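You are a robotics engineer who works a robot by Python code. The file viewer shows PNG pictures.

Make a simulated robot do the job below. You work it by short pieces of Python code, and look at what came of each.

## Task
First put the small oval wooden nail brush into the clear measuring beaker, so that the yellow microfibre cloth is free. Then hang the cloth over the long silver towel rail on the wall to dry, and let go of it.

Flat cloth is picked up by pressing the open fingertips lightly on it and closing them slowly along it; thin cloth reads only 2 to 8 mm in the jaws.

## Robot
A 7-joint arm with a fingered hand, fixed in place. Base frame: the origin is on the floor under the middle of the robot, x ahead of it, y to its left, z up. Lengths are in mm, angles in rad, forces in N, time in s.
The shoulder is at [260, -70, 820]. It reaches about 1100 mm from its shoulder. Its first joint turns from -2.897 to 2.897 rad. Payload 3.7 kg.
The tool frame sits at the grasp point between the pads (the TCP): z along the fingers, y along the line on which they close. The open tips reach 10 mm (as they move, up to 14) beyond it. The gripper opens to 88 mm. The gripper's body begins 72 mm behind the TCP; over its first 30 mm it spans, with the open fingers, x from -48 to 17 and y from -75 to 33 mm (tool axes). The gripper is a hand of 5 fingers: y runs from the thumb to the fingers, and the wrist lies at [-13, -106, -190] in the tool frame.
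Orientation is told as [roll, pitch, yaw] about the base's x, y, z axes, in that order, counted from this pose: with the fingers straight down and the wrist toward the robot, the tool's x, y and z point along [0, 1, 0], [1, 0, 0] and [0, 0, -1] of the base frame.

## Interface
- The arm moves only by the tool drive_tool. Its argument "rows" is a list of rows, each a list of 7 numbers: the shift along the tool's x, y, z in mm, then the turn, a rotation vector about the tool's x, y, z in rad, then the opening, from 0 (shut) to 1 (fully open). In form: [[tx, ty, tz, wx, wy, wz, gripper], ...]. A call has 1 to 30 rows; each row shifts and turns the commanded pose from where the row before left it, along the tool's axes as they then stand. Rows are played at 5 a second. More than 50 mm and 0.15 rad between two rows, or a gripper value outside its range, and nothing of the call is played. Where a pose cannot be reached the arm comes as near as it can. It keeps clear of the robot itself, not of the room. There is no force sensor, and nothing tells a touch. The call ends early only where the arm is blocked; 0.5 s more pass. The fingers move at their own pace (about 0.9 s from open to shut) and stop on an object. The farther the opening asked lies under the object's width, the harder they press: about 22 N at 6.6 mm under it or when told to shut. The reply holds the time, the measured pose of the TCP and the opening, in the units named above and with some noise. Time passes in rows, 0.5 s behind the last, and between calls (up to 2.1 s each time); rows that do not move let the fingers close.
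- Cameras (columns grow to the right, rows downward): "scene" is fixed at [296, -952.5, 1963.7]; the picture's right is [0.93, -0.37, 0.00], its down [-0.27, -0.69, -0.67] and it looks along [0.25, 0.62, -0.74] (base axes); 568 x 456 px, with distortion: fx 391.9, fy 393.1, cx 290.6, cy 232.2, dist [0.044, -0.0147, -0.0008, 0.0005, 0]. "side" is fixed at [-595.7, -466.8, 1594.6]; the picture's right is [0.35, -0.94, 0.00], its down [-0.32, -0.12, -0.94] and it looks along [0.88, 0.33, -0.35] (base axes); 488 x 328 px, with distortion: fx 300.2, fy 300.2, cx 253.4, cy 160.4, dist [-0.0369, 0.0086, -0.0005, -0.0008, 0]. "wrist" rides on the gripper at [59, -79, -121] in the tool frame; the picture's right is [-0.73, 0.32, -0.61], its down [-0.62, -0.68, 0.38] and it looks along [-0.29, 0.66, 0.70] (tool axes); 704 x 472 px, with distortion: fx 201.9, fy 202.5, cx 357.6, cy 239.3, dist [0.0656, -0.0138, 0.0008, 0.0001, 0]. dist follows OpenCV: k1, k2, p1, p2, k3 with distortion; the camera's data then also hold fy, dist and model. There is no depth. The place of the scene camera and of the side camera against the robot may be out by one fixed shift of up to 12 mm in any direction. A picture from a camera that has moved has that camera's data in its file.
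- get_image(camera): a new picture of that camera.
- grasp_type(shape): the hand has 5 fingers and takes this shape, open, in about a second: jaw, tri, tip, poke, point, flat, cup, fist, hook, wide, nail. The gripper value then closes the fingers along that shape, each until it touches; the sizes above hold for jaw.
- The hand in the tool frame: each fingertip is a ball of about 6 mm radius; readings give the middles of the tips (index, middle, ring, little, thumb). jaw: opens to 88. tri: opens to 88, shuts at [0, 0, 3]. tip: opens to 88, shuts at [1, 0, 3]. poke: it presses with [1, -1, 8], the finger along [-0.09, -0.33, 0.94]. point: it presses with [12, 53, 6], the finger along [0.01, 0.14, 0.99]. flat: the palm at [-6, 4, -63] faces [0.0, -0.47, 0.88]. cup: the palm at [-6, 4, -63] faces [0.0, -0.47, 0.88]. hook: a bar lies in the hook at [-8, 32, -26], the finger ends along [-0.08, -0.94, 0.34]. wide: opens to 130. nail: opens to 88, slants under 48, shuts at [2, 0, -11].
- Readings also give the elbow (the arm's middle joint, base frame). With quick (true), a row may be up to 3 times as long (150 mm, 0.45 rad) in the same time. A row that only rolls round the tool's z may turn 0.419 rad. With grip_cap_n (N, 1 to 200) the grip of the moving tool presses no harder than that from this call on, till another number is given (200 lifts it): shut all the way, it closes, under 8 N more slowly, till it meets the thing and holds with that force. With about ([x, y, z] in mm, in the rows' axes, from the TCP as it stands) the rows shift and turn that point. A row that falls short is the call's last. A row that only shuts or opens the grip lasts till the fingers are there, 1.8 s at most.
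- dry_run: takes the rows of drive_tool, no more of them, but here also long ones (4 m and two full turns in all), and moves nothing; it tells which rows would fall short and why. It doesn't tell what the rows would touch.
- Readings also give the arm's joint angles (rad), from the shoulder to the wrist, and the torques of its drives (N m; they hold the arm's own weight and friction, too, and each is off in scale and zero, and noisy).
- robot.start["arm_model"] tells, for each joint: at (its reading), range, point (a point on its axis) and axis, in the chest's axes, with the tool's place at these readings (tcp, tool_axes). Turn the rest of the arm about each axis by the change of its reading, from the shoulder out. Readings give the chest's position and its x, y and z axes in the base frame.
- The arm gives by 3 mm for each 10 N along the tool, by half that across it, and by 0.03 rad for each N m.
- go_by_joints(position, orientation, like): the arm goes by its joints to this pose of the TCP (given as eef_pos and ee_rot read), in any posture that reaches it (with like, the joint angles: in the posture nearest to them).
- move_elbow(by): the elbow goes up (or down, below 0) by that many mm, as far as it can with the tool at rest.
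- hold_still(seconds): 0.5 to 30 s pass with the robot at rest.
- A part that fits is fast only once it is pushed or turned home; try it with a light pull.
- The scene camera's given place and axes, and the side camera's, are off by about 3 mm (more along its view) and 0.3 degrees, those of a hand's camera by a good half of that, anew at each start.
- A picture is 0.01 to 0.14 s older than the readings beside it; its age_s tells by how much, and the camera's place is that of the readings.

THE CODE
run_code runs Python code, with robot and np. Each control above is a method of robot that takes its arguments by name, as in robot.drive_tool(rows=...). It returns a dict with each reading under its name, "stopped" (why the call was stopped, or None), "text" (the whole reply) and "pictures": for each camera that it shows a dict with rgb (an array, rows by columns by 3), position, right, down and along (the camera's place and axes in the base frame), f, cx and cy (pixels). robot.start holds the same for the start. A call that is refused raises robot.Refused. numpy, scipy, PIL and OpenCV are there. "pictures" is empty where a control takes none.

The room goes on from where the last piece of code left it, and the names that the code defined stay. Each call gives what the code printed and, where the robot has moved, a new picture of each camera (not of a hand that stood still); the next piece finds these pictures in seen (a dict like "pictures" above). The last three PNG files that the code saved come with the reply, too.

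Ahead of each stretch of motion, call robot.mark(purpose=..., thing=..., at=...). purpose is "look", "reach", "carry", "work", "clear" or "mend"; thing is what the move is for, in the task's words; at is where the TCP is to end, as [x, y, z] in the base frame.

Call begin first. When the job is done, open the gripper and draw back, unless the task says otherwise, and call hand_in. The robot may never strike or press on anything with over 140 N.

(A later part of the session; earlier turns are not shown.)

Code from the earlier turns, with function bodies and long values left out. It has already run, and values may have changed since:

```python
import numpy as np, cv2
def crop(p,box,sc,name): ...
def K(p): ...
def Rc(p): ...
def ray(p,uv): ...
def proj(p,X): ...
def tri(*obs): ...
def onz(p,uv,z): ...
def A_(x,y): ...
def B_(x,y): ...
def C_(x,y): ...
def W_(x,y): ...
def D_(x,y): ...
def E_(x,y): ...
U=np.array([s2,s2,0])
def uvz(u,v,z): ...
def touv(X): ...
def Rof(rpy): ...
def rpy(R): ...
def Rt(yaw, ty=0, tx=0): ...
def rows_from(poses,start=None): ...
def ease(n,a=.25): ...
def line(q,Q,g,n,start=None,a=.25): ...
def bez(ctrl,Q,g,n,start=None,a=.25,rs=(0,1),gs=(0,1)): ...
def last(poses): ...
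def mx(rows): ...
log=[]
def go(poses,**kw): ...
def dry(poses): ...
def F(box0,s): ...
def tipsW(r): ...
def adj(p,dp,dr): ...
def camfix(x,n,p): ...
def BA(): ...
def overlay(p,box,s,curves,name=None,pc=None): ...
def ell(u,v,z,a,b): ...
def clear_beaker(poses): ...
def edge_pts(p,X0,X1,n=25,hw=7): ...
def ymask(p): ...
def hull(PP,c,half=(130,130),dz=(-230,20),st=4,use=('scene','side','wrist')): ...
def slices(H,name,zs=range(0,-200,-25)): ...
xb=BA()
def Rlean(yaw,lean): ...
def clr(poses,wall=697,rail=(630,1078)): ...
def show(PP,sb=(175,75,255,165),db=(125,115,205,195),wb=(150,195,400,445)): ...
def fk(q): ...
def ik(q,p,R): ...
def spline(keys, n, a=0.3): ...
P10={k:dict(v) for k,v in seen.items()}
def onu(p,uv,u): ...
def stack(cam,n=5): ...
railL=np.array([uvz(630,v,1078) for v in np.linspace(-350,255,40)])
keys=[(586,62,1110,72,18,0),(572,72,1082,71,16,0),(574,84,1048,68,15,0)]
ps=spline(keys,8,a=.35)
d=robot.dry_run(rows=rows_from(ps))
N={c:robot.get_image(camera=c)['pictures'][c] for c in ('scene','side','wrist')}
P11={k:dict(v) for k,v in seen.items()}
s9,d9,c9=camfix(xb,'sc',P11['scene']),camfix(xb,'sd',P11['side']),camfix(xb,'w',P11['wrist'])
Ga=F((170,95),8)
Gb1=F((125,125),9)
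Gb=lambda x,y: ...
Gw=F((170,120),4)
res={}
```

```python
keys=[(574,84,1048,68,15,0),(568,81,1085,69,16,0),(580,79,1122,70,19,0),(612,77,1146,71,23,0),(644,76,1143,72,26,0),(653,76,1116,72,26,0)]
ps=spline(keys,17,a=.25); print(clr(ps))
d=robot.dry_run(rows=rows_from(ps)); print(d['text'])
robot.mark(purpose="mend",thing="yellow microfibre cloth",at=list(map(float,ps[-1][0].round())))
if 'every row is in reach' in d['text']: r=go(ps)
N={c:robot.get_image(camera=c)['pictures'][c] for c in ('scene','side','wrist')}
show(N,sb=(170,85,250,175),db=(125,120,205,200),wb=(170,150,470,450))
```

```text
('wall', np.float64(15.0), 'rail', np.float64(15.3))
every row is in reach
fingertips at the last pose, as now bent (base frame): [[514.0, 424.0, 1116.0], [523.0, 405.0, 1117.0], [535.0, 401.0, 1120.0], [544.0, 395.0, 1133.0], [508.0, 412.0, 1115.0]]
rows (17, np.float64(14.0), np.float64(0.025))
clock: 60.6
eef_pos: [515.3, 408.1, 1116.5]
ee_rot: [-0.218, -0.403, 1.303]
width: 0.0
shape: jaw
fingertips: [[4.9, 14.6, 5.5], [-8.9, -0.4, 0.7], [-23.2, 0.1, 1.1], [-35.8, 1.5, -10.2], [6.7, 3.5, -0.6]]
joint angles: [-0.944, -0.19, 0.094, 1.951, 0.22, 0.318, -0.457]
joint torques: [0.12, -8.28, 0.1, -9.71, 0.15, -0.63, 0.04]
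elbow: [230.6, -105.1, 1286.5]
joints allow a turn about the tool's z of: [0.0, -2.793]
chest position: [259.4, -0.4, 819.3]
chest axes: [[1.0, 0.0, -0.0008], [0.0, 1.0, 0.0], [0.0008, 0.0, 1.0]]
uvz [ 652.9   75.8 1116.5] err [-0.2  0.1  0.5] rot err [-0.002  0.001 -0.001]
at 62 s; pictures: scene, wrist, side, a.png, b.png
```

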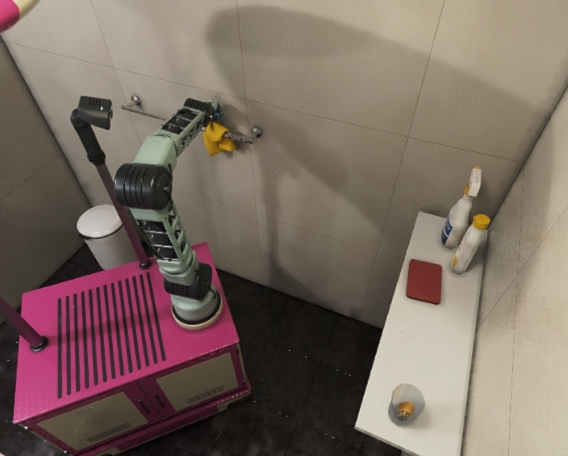

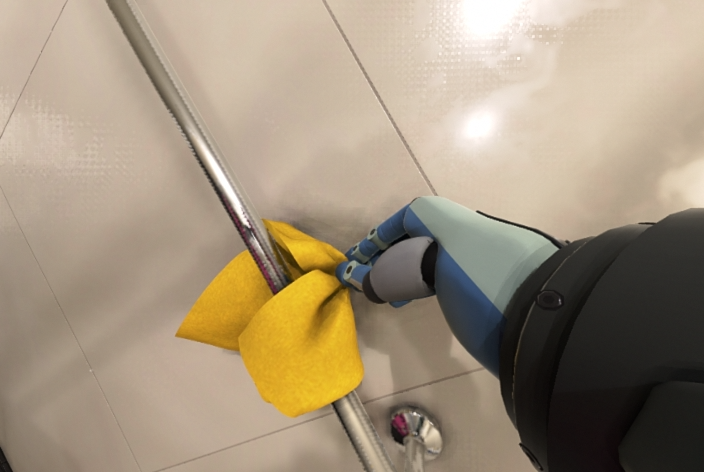

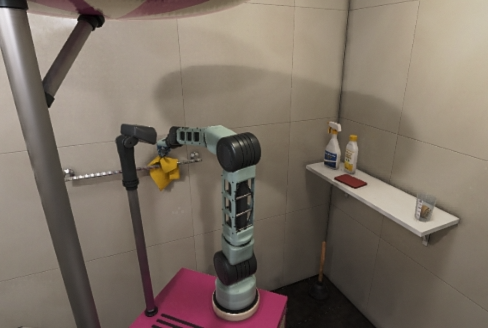

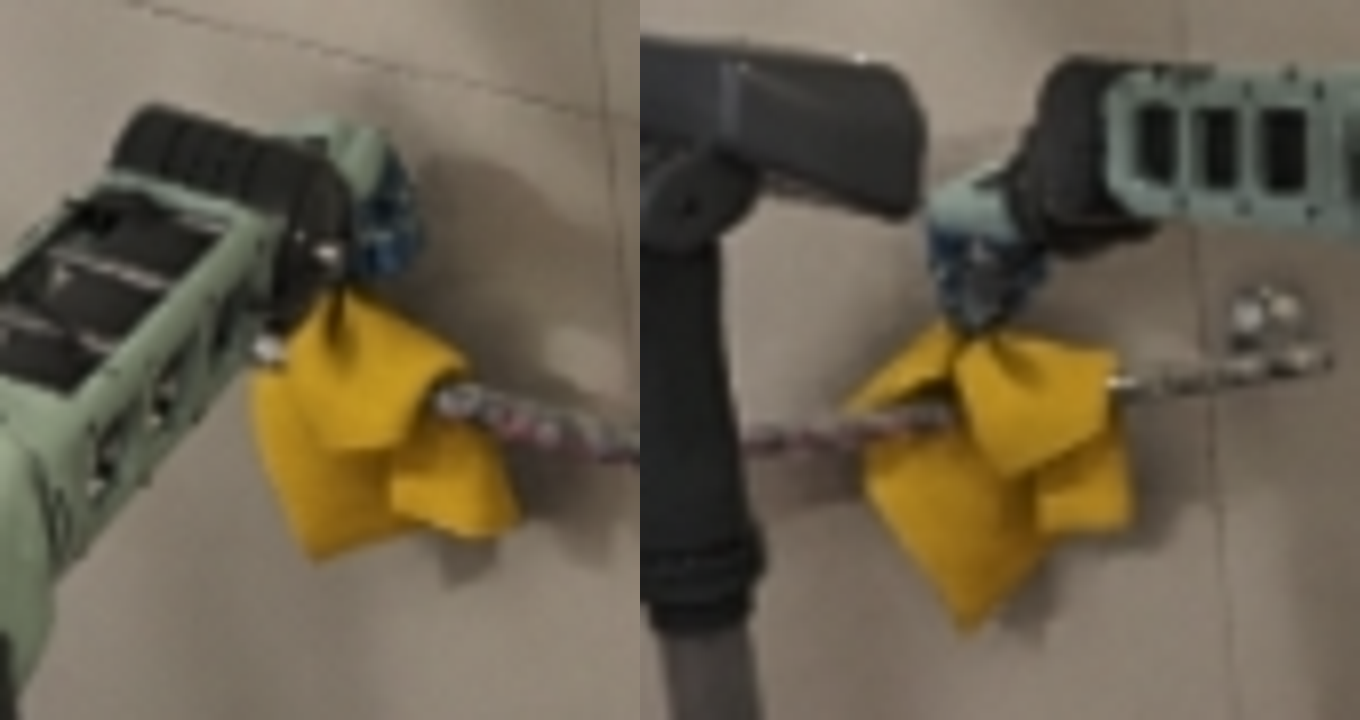

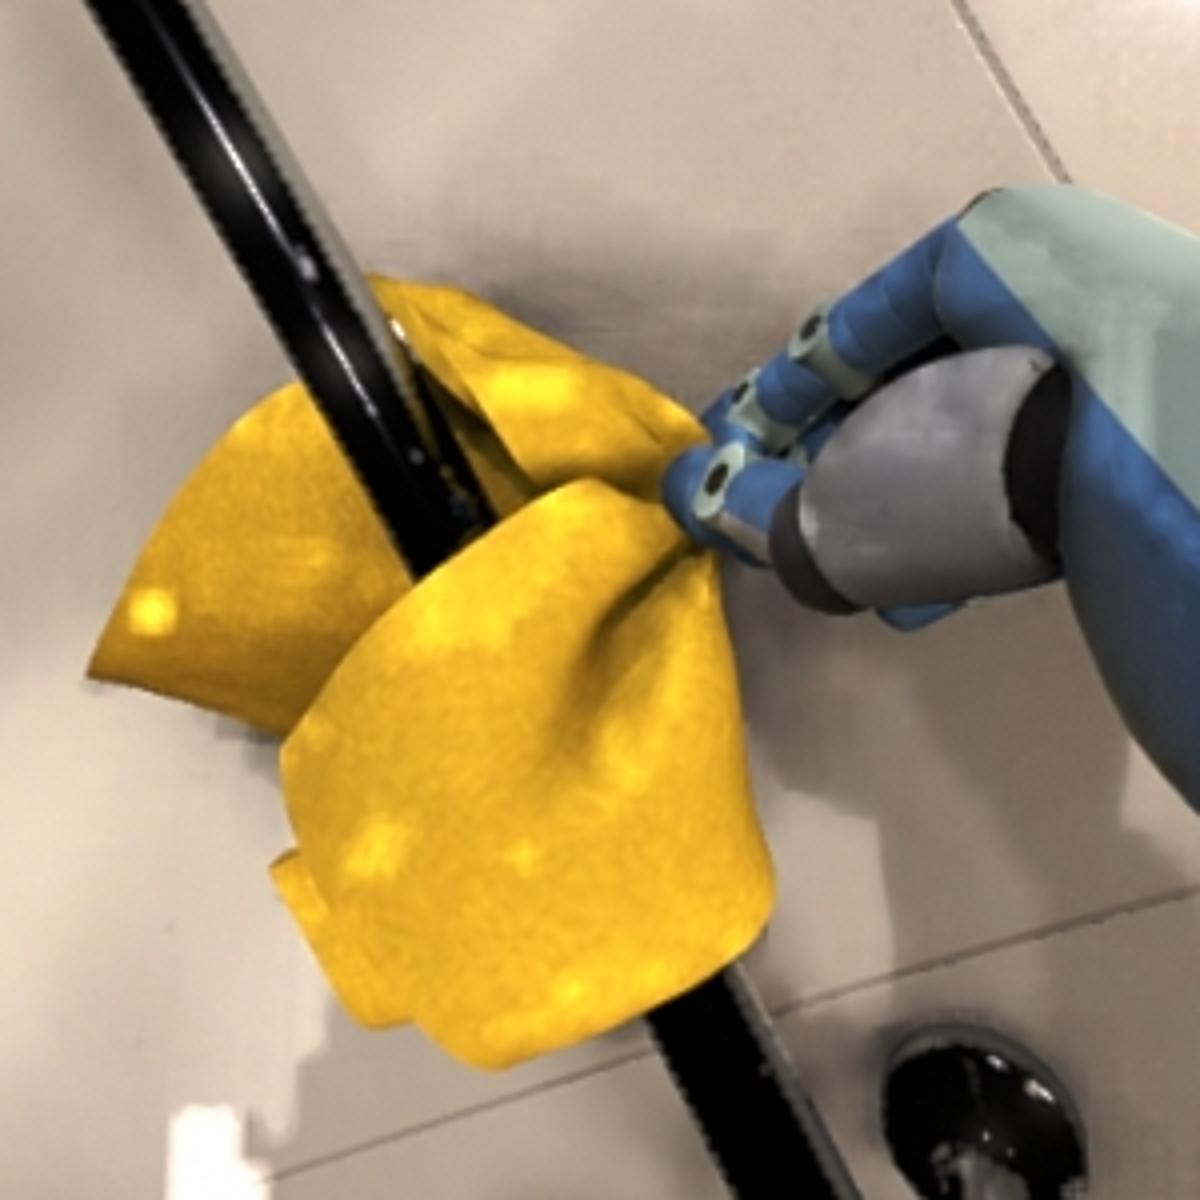

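```python
keys=[(653,76,1116,72,26,0),(651,75,1155,82,26,0),(641,73,1186,97,26,0),(616,72,1182,106,25,0)]
ps=spline(keys,12,a=.3); 
rest=spline([keys[-1],(607,72,1140,106,25,0),(598,72,1099,106,25,0)],6)
print(clr(ps),clr(rest))
q=log[-1]['joint angles']
for i,(p,R,g) in enumerate(ps+rest):
    q=ik(q,p,R)
    if i%3==2: print(touv(p),q.round(2))
d=robot.dry_run(rows=rows_from(ps+rest)); print(d['text'])
robot.mark(purpose="mend",thing="yellow microfibre cloth",at=list(map(float,rest[-1][0].round())))
if 'every row is in reach' in d['text'] and clr(ps)[1]>6: r=go(ps)
N={c:robot.get_image(camera=c)['pictures'][c] for c in ('scene','side','wrist')}
show(N,sb=(170,75,250,165),db=(125,110,205,190),wb=(150,150,450,450))
```

```text
('wall', np.float64(13.8), 'rail', np.float64(26.0)) ('wall', np.float64(46.7), 'rail', np.float64(17.1))
[ 652.4   75.7 1132.4] [-1.   -0.18  0.03  1.91  0.28  0.38 -0.57]
[ 649.9   74.5 1166.1] [-1.11 -0.17 -0.09  1.8   0.4   0.54 -0.84]
[ 634.6   72.6 1187.1] [-1.18 -0.17 -0.18  1.72  0.5   0.74 -1.11]
[ 616.   72. 1182.] [-1.2  -0.18 -0.2   1.73  0.52  0.81 -1.2 ]
[ 607.1   72.  1140.5] [-1.21 -0.21 -0.2   1.85  0.56  0.72 -1.26]
[ 598.   72. 1099.] [-1.23 -0.23 -0.21  1.97  0.61  0.64 -1.34]
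every row is in reach
fingertips at the last pose, as now bent (base frame): [[465.0, 386.0, 1095.0], [481.0, 374.0, 1101.0], [493.0, 377.0, 1107.0], [501.0, 379.0, 1122.0], [465.0, 373.0, 1097.0]]
rows (12, np.float64(12.2), np.float64(0.086))
clock: 65.5
eef_pos: [486.5, 384.7, 1182.1]
ee_rot: [-0.385, -0.207, 1.893]
width: 0.0
shape: jaw
fingertips: [[3.3, 14.2, 5.1], [-9.5, -0.8, -0.4], [-23.2, 0.1, 1.1], [-35.8, 1.5, -10.2], [8.1, 2.5, 0.5]]
joint angles: [-1.18, -0.185, -0.178, 1.728, 0.524, 0.815, -1.201]
joint torques: [-0.07, -8.39, 0.25, -9.27, 0.44, -0.3, 0.02]
elbow: [251.4, -113.9, 1285.3]
joints allow a turn about the tool's z of: [1.571, -2.269]
chest position: [259.5, -0.5, 819.2]
chest axes: [[1.0, 0.0, -0.0008], [0.0, 1.0, 0.0001], [0.0008, -0.0001, 1.0]]
uvz [ 616.    72.  1182.1] err [0.  0.  0.1] rot err [-0.001  0.003 -0.002]
at 66 s; pictures: scene, wrist, side, a.png, b.png
```

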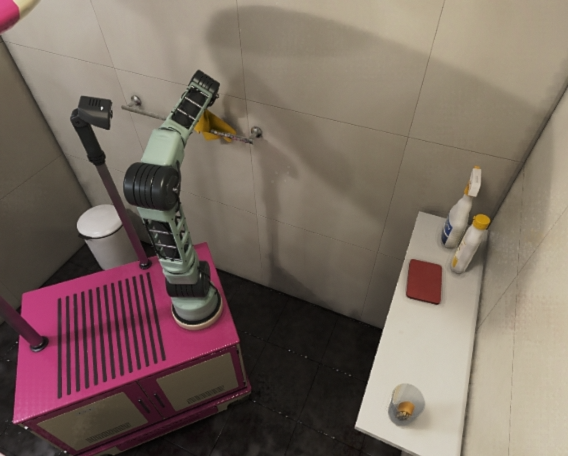

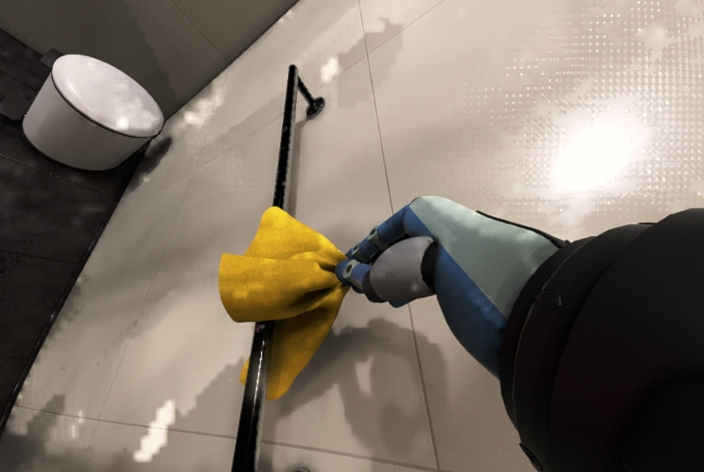

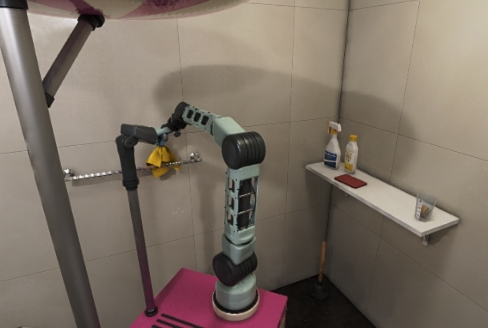

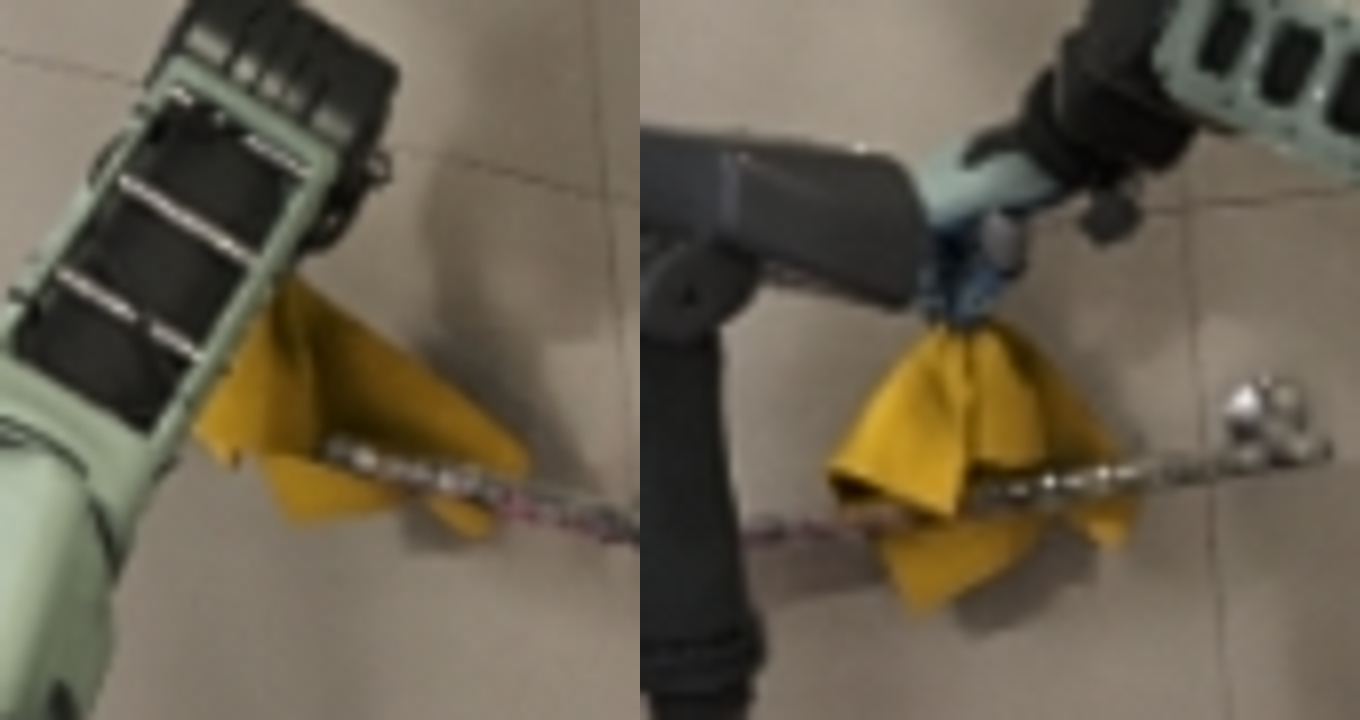

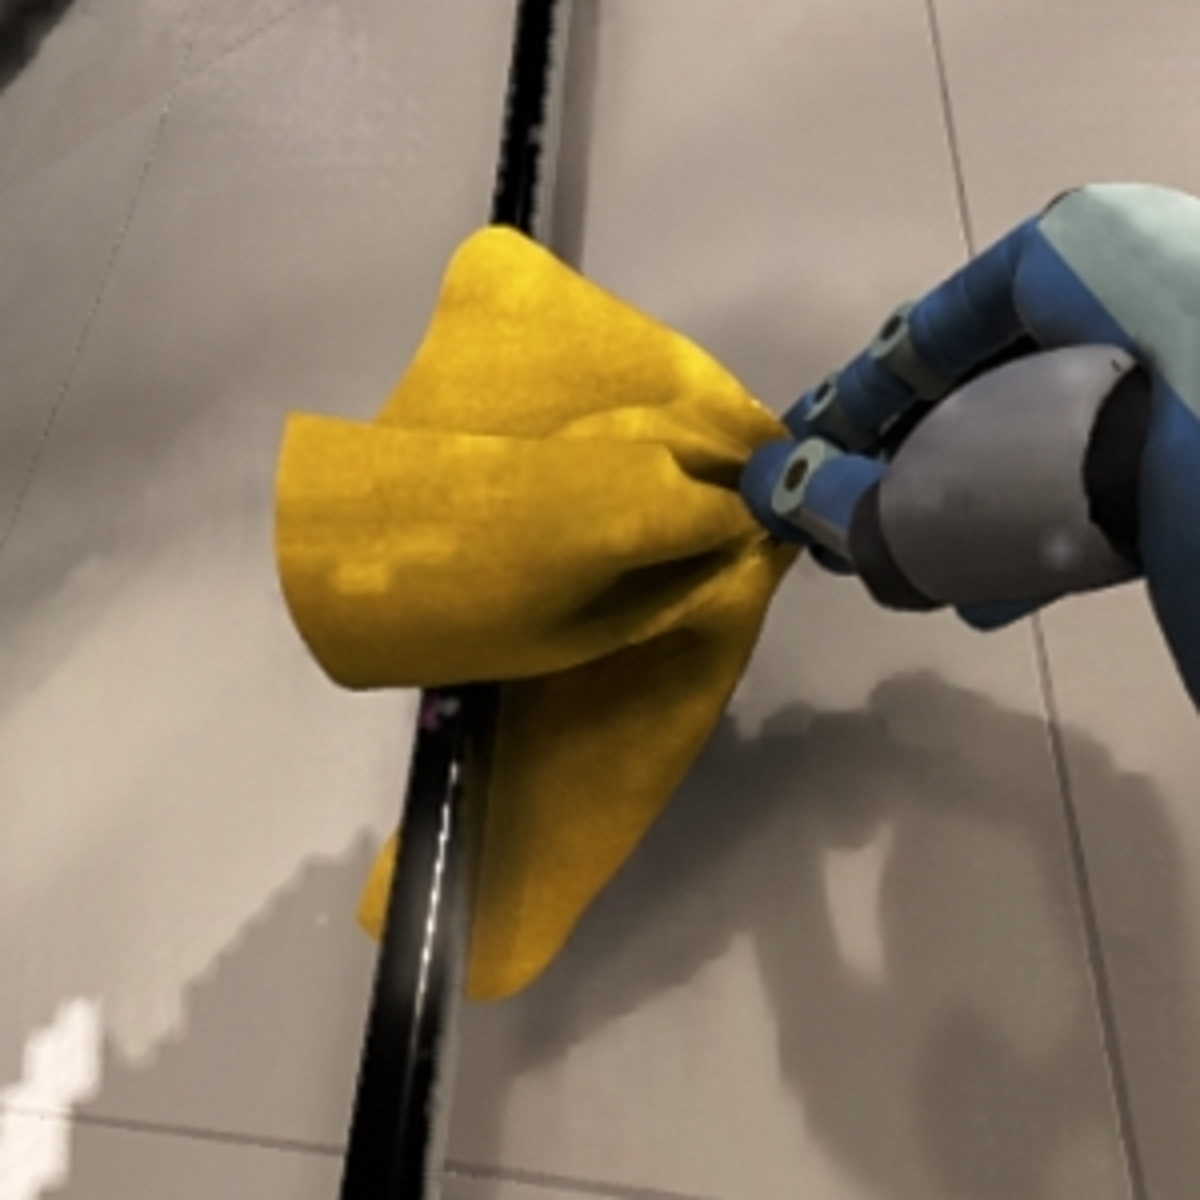

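```python
keys=[(616,72,1182,106,25,0),(616,72,1145,104,25,0),(610,72,1118,101,25,0),(599,72,1103,99,25,0)]
ps=spline(keys,12,a=.3); print(clr(ps))
d=robot.dry_run(rows=rows_from(ps)); print(d['text'])
robot.mark(purpose="carry",thing="yellow microfibre cloth",at=list(map(float,ps[-1][0].round())))
if 'every row is in reach' in d['text']: r=go(ps)
N={c:robot.get_image(camera=c)['pictures'][c] for c in ('scene','side','wrist')}
show(N,sb=(170,85,250,175),db=(125,120,205,200),wb=(170,150,470,450))
```

```text
('wall', np.float64(44.6), 'rail', np.float64(17.8))
every row is in reach
fingertips at the last pose, as now bent (base frame): [[468.0, 387.0, 1100.0], [482.0, 373.0, 1106.0], [495.0, 375.0, 1110.0], [503.0, 375.0, 1125.0], [465.0, 375.0, 1101.0]]
rows (12, np.float64(9.0), np.float64(0.018))
clock: 68.8
eef_pos: [473.1, 373.9, 1102.5]
ee_rot: [-0.36, -0.247, 1.779]
width: 0.0
shape: jaw
fingertips: [[3.3, 14.2, 5.1], [-9.5, -0.8, -0.4], [-23.2, 0.1, 1.1], [-35.8, 1.5, -10.2], [7.0, 3.4, -0.1]]
joint angles: [-1.216, -0.246, -0.176, 1.981, 0.548, 0.564, -1.173]
joint torques: [-0.12, -6.46, 0.29, -9.42, 0.36, -0.28, 0.01]
elbow: [240.2, -141.1, 1282.4]
joints allow a turn about the tool's z of: [1.396, -2.443]
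chest position: [259.5, -0.5, 819.3]
chest axes: [[1.0, 0.0, -0.0008], [0.0, 1.0, 0.0001], [0.0008, -0.0001, 1.0]]
uvz [ 598.9   70.1 1102.5] err [-1.4  1.3 -0.5] rot err [ 0.002  0.002 -0.006]
at 69 s; pictures: scene, wrist, side, a.png, b.png
```

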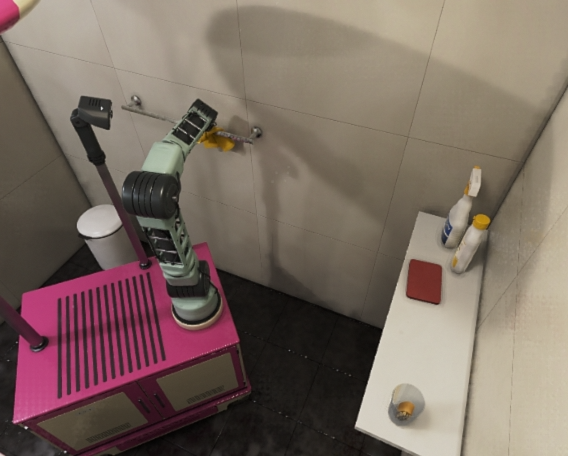

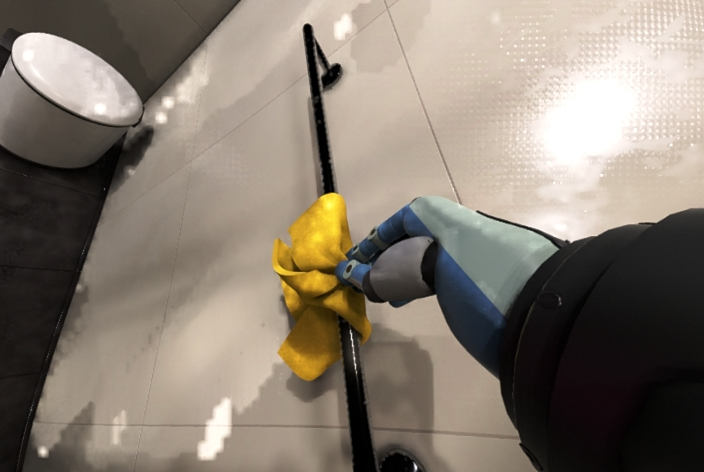

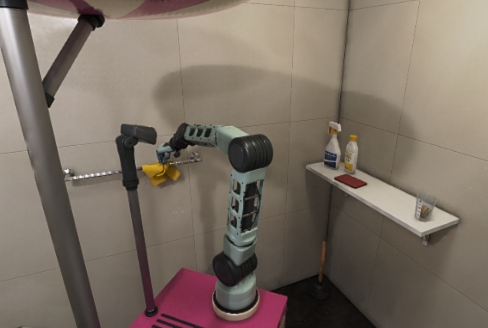

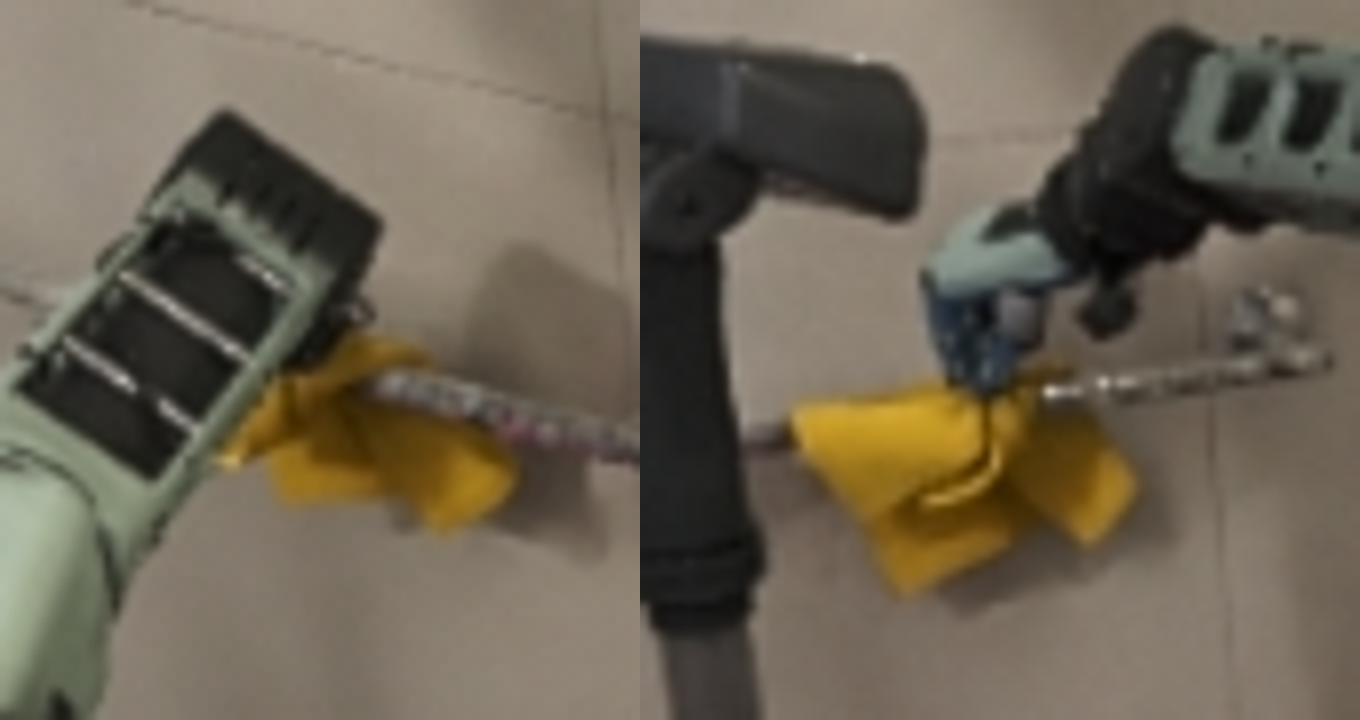

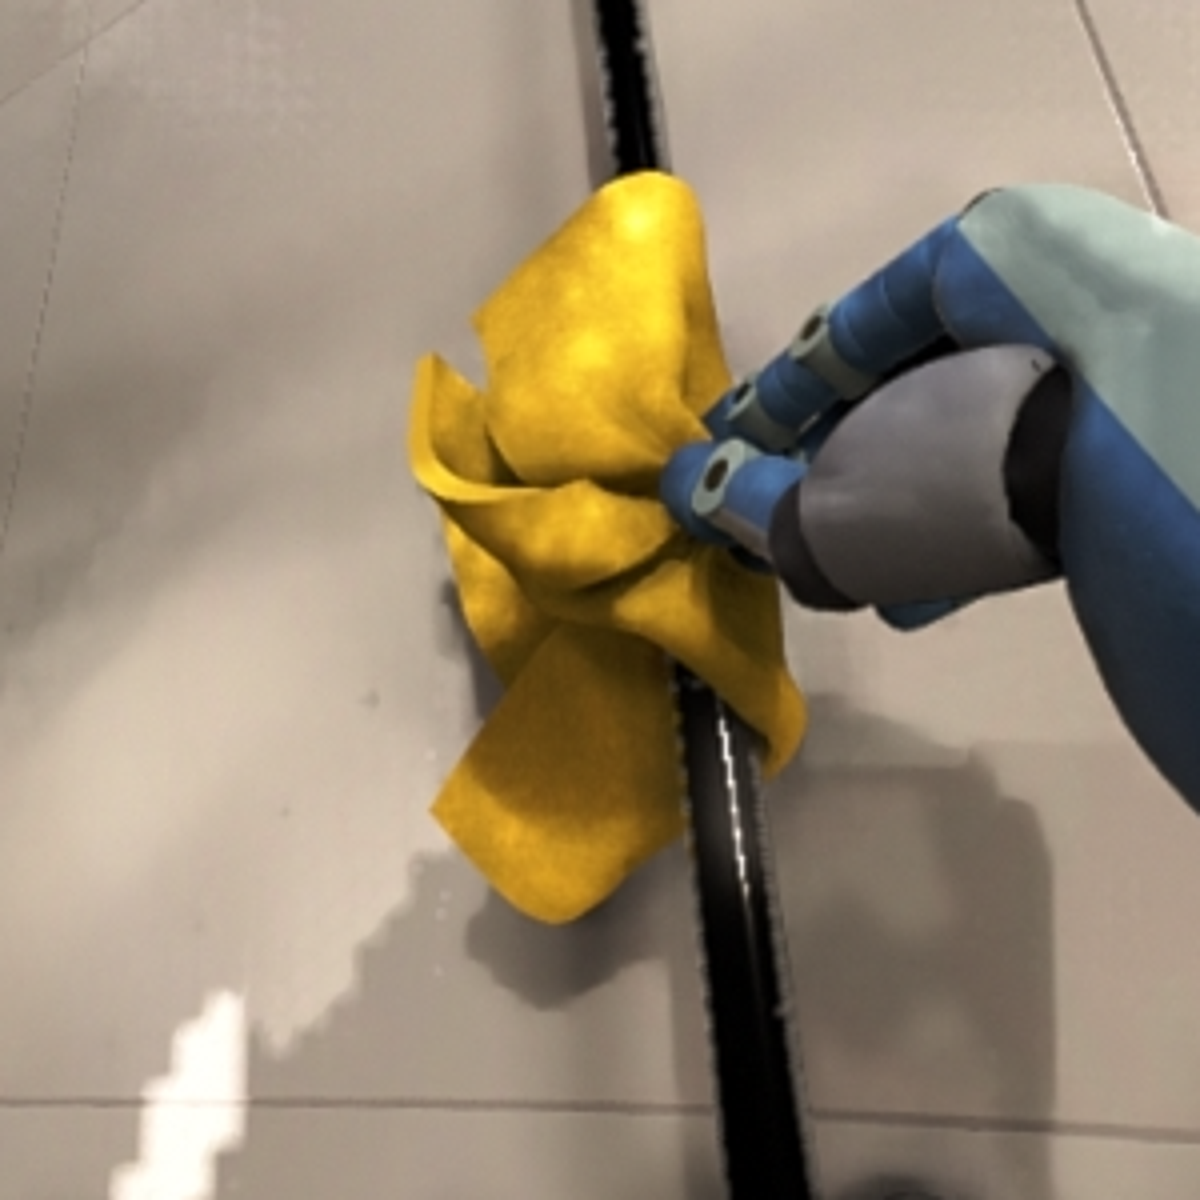

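```python
P12={k:dict(v) for k,v in seen.items()}
s9,d9,c9=camfix(xb,'sc',P12['scene']),camfix(xb,'sd',P12['side']),camfix(xb,'w',P12['wrist'])
Ga=F((170,85),8); Gb1=F((125,120),9); Gb=lambda x,y:Gb1(x-640,y); Gw=F((170,150),4)
for n,o in [('far R',[(s9,Ga(445,538)),(d9,Gb(1090,548)),(c9,Gw(430,810))]),('far L',[(s9,Ga(282,500)),(d9,Gb(900,600))]),('L rail',[(d9,Gb(795,410)),(c9,Gw(650,172))]),('front R',[(d9,Gb(920,505)),(c9,Gw(430,352))]),('front L',[(d9,Gb(865,520)),(c9,Gw(473,320))]),('far R lobe',[(s9,Ga(520,470)),(d9,Gb(1140,485))]),('R top',[(s9,Ga(420,345)),(c9,Gw(805,720))]),('far mid',[(s9,Ga(385,497)),(d9,Gb(1012,545))])]:
    X,e=tri(*o); print(n,touv(X),e)
a=overlay(stack('scene'),(185,115,245,165),18,[(railL,'blue')],'a.png',pc=s9)
a=overlay(stack('side'),(135,150,195,195),18,[(railL,'blue')],'b.png',pc=d9)
a=overlay(stack('wrist',3),(255,180,395,390),6,[(railL,'blue')],'c.png',pc=c9)
```

```text
far R [638.2 116.5 983.6] [1.8, 0.5, 1.4]
far L [647.2  13.8 970. ] [2.7, 2.7]
L rail [ 617.3  -25.2 1088.8] [5.0, 5.0]
front R [ 577.6   25.5 1047.6] [0.7, 0.7]
front L [6.0890e+02 8.0000e-01 1.0306e+03] [1.6, 1.6]
far R lobe [ 668.6  148.6 1008.8] [6.1, 6.1]
R top [ 652.2  110.4 1086.8] [1.2, 1.2]
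far mid [650.8  75.9 988.7] [1.7, 1.7]
at 69 s; pictures: a.png, b.png, c.png
```

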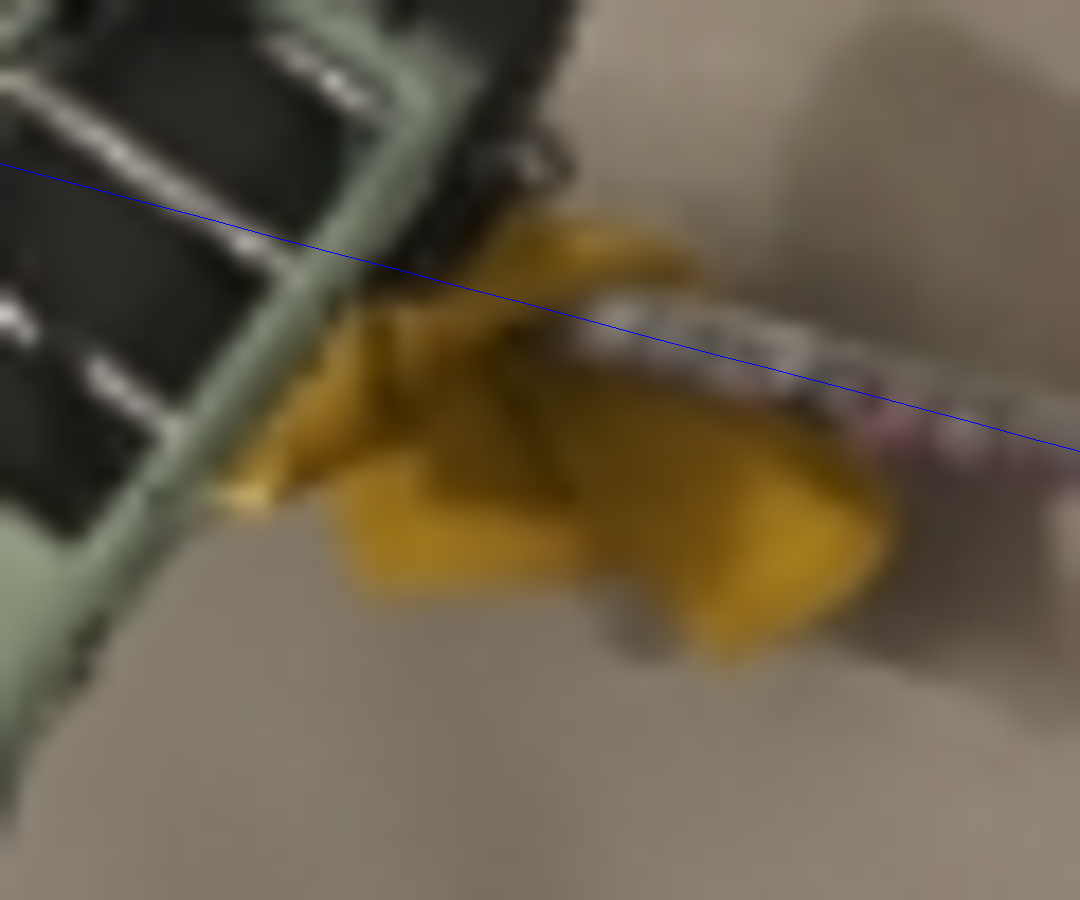

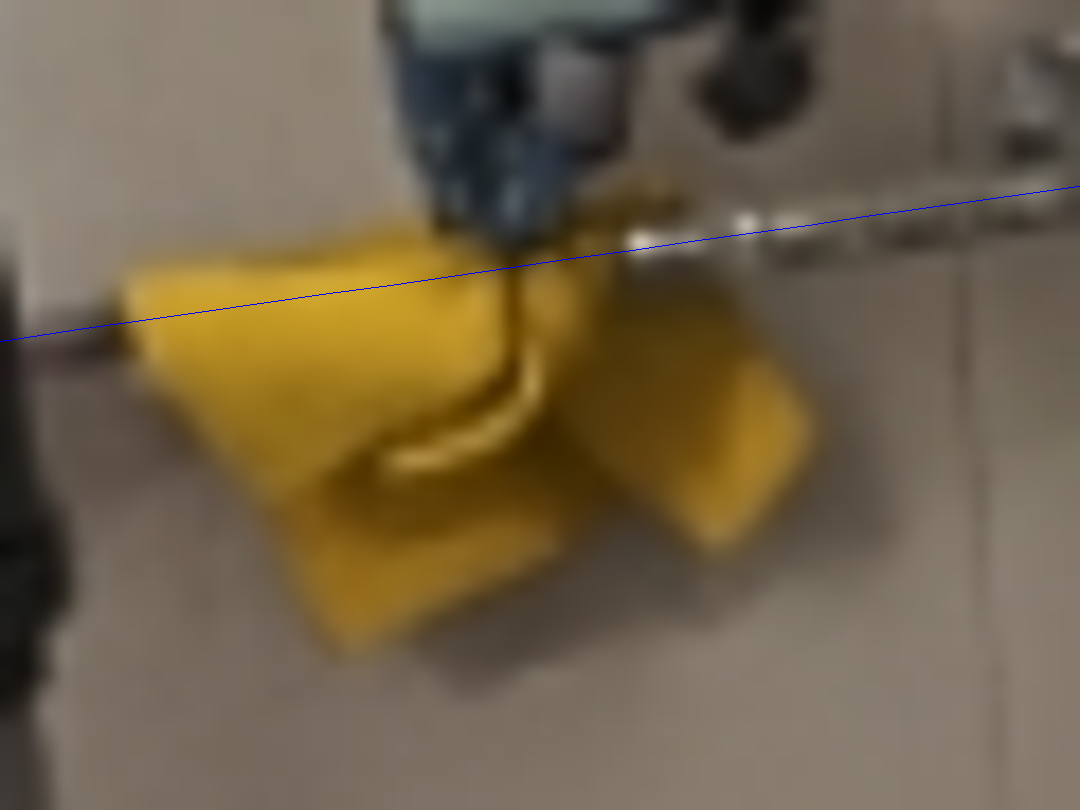

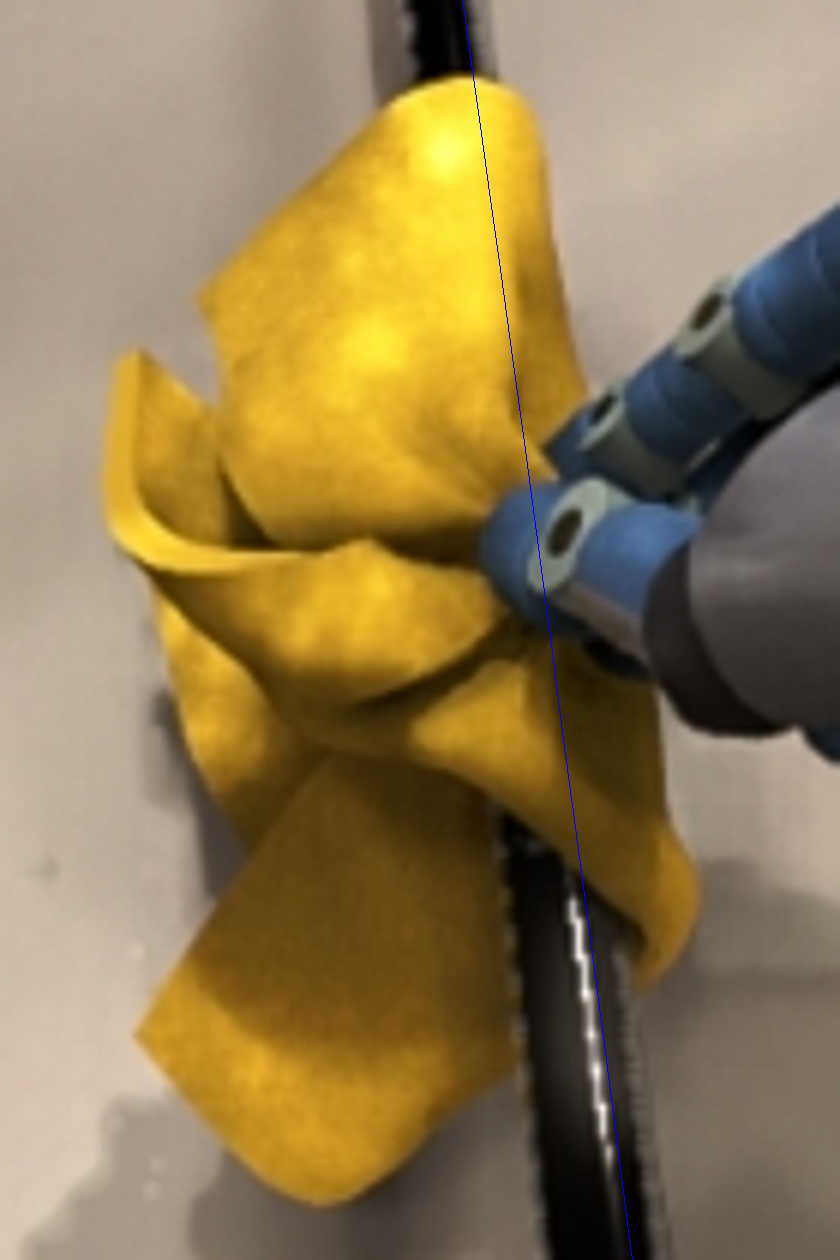

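```python
keys=[(599,72,1103,99,25,0),(591,74,1092,91,24,0),(587,76,1079,82,23,0)]
ps=spline(keys,6,a=.35); print(clr(ps))
d=robot.dry_run(rows=rows_from(ps)); print(d['text'])
robot.mark(purpose="carry",thing="yellow microfibre cloth",at=list(map(float,ps[-1][0].round())))
if 'every row is in reach' in d['text'] and clr(ps)[3]>7: r=go(ps)
N={c:robot.get_image(camera=c)['pictures'][c] for c in ('scene','side','wrist')}
show(N,sb=(170,85,250,175),db=(125,120,205,200),wb=(170,130,470,430))
```

```text
('wall', np.float64(63.6), 'rail', np.float64(17.0))
every row is in reach
fingertips at the last pose, as now bent (base frame): [[466.0, 377.0, 1078.0], [476.0, 359.0, 1081.0], [490.0, 358.0, 1083.0], [499.0, 354.0, 1097.0], [461.0, 365.0, 1078.0]]
rows (6, np.float64(6.0), np.float64(0.069))
clock: 70.5
eef_pos: [467.4, 360.8, 1078.4]
ee_rot: [-0.256, -0.318, 1.475]
width: 0.0
shape: jaw
fingertips: [[5.1, 13.5, 4.8], [-9.4, 0.2, 0.2], [-23.2, 0.1, 1.1], [-35.8, 1.5, -10.2], [7.0, 3.4, -0.1]]
joint angles: [-1.03, -0.291, 0.019, 2.096, 0.433, 0.384, -0.792]
joint torques: [0.22, -5.26, 0.04, -9.44, 0.17, -0.49, 0.07]
elbow: [209.3, -150.5, 1279.3]
joints allow a turn about the tool's z of: [1.222, -2.793]
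chest position: [259.4, -0.5, 819.3]
chest axes: [[1.0, 0.0, -0.0007], [0.0, 1.0, 0.0001], [0.0007, -0.0001, 1.0]]
uvz [ 585.6   75.4 1078.4] err [-1.4 -0.5 -0.6] rot err [-0.001 -0.005 -0.003]
at 71 s; pictures: scene, wrist, side, a.png, b.png
```

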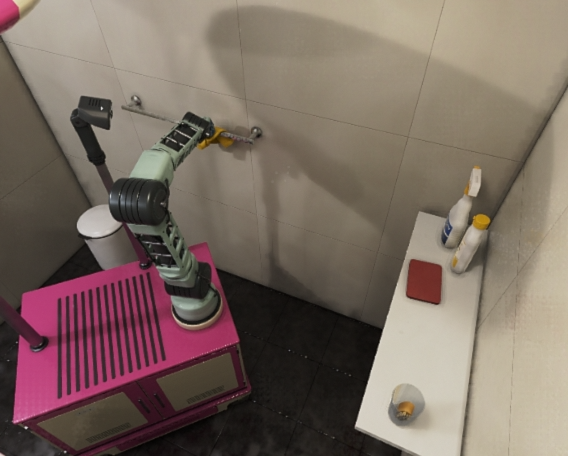

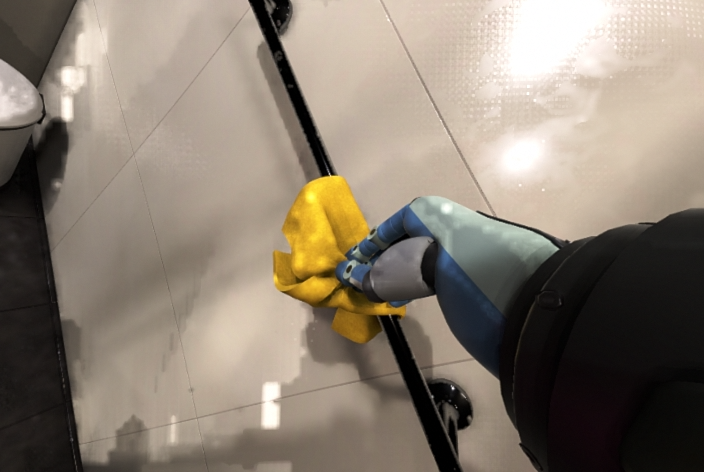

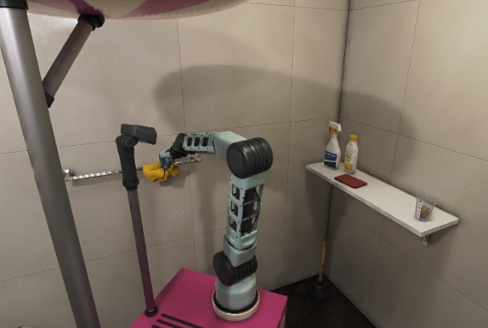

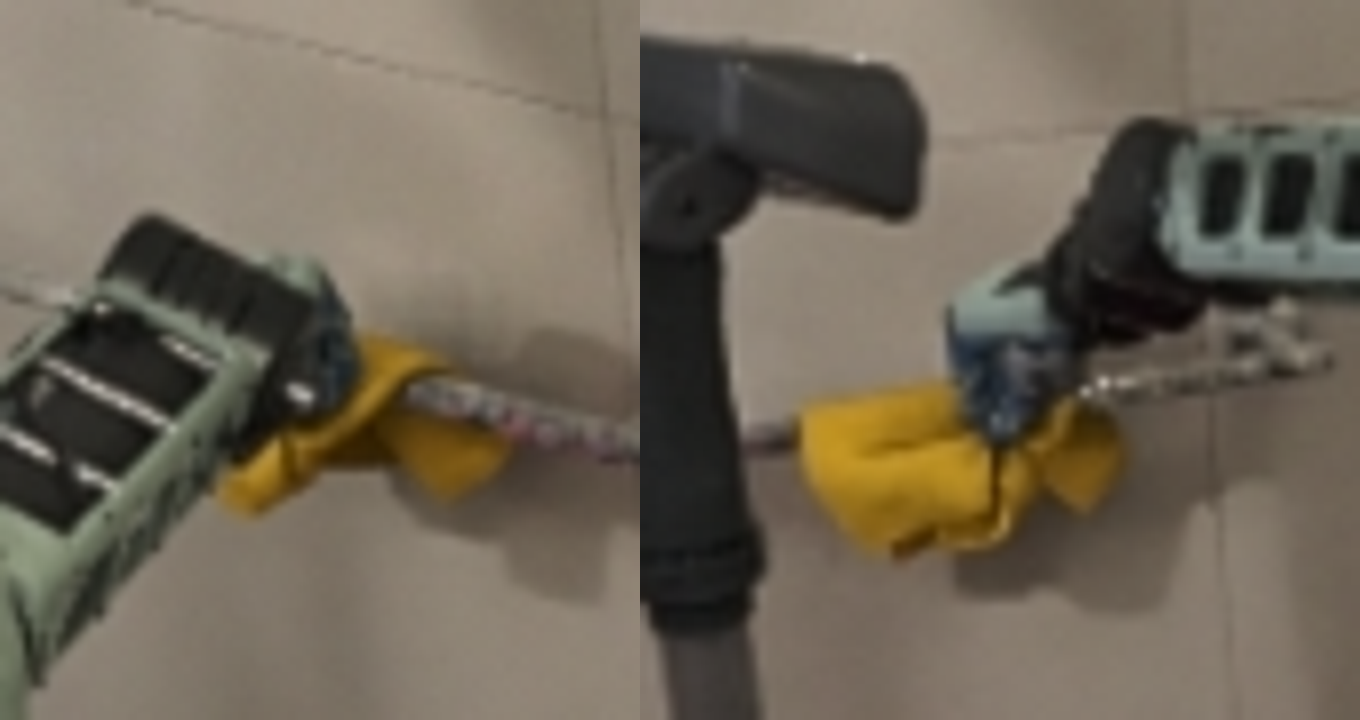

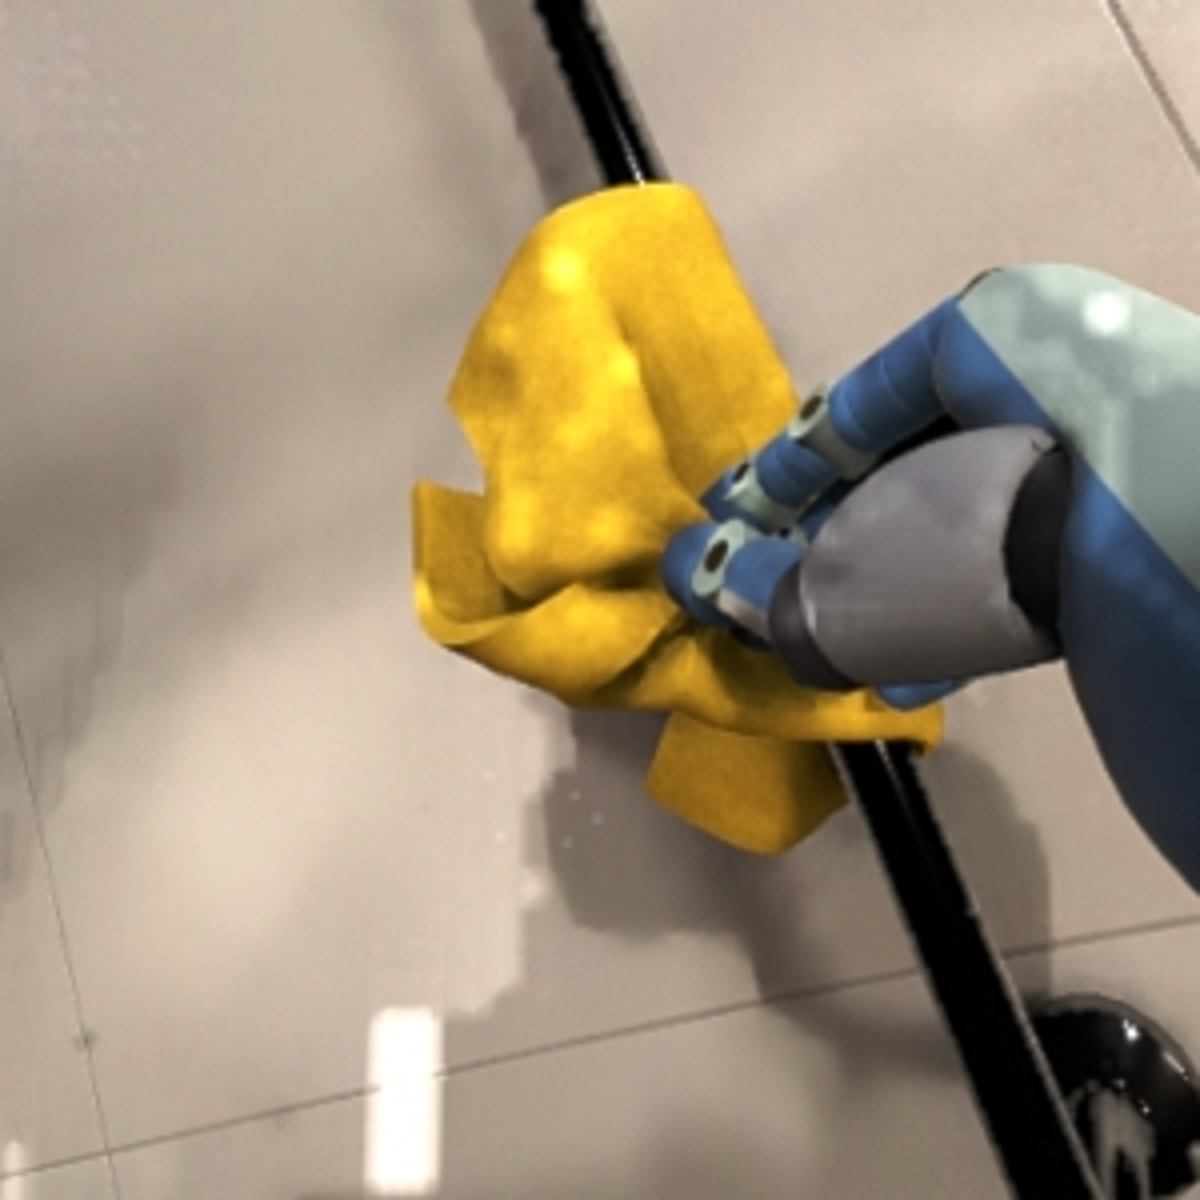

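```python
P13={k:dict(v) for k,v in seen.items()}
s9,d9,c9=camfix(xb,'sc',P13['scene']),camfix(xb,'sd',P13['side']),camfix(xb,'w',P13['wrist'])
Ga=F((170,85),8); Gb1=F((125,120),9); Gb=lambda x,y:Gb1(x-640,y); Gw=F((170,130),4)
for n,o in [('far R',[(s9,Ga(450,503)),(d9,Gb(1085,515)),(c9,Gw(645,793))]),('L rail',[(d9,Gb(803,410)),(c9,Gw(680,185))]),('front R',[(d9,Gb(940,545)),(c9,Gw(415,482))]),('front L',[(d9,Gb(885,555)),(c9,Gw(447,400))]),('L knee',[(d9,Gb(803,455)),(c9,Gw(540,225))]),('R top',[(s9,Ga(440,360)),(c9,Gw(940,725))])]:
    X,e=tri(*o); print(n,touv(X),e)
print([onu(d9,Gb(900,558),u) for u in (645,660)],[onu(s9,Ga(340,465),u) for u in (645,660)])
a=overlay(stack('scene'),(185,115,245,165),18,[(railL,'blue')],'a.png',pc=s9)
a=overlay(stack('side'),(135,150,195,195),18,[(railL,'blue')],'b.png',pc=d9)
```

```text
far R [648.1 116.7 999.6] [0.9, 0.8, 0.4]
L rail [ 626.4  -22.  1089. ] [1.0, 1.0]
front R [ 573.2   31.  1027.5] [1.2, 1.2]
front L [ 603.1    5.7 1015.2] [2.1, 2.1]
L knee [ 607.8  -23.8 1065.3] [7.3, 7.3]
R top [ 647.1  123.7 1087.4] [0.9, 0.9]
[array([645. ,  17.5, 992.5]), array([660. ,  18.7, 986.1])] [array([ 645. ,   55.7, 1008.2]), array([660. ,  44.5, 995.3])]
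at 71 s; pictures: a.png, b.png
```

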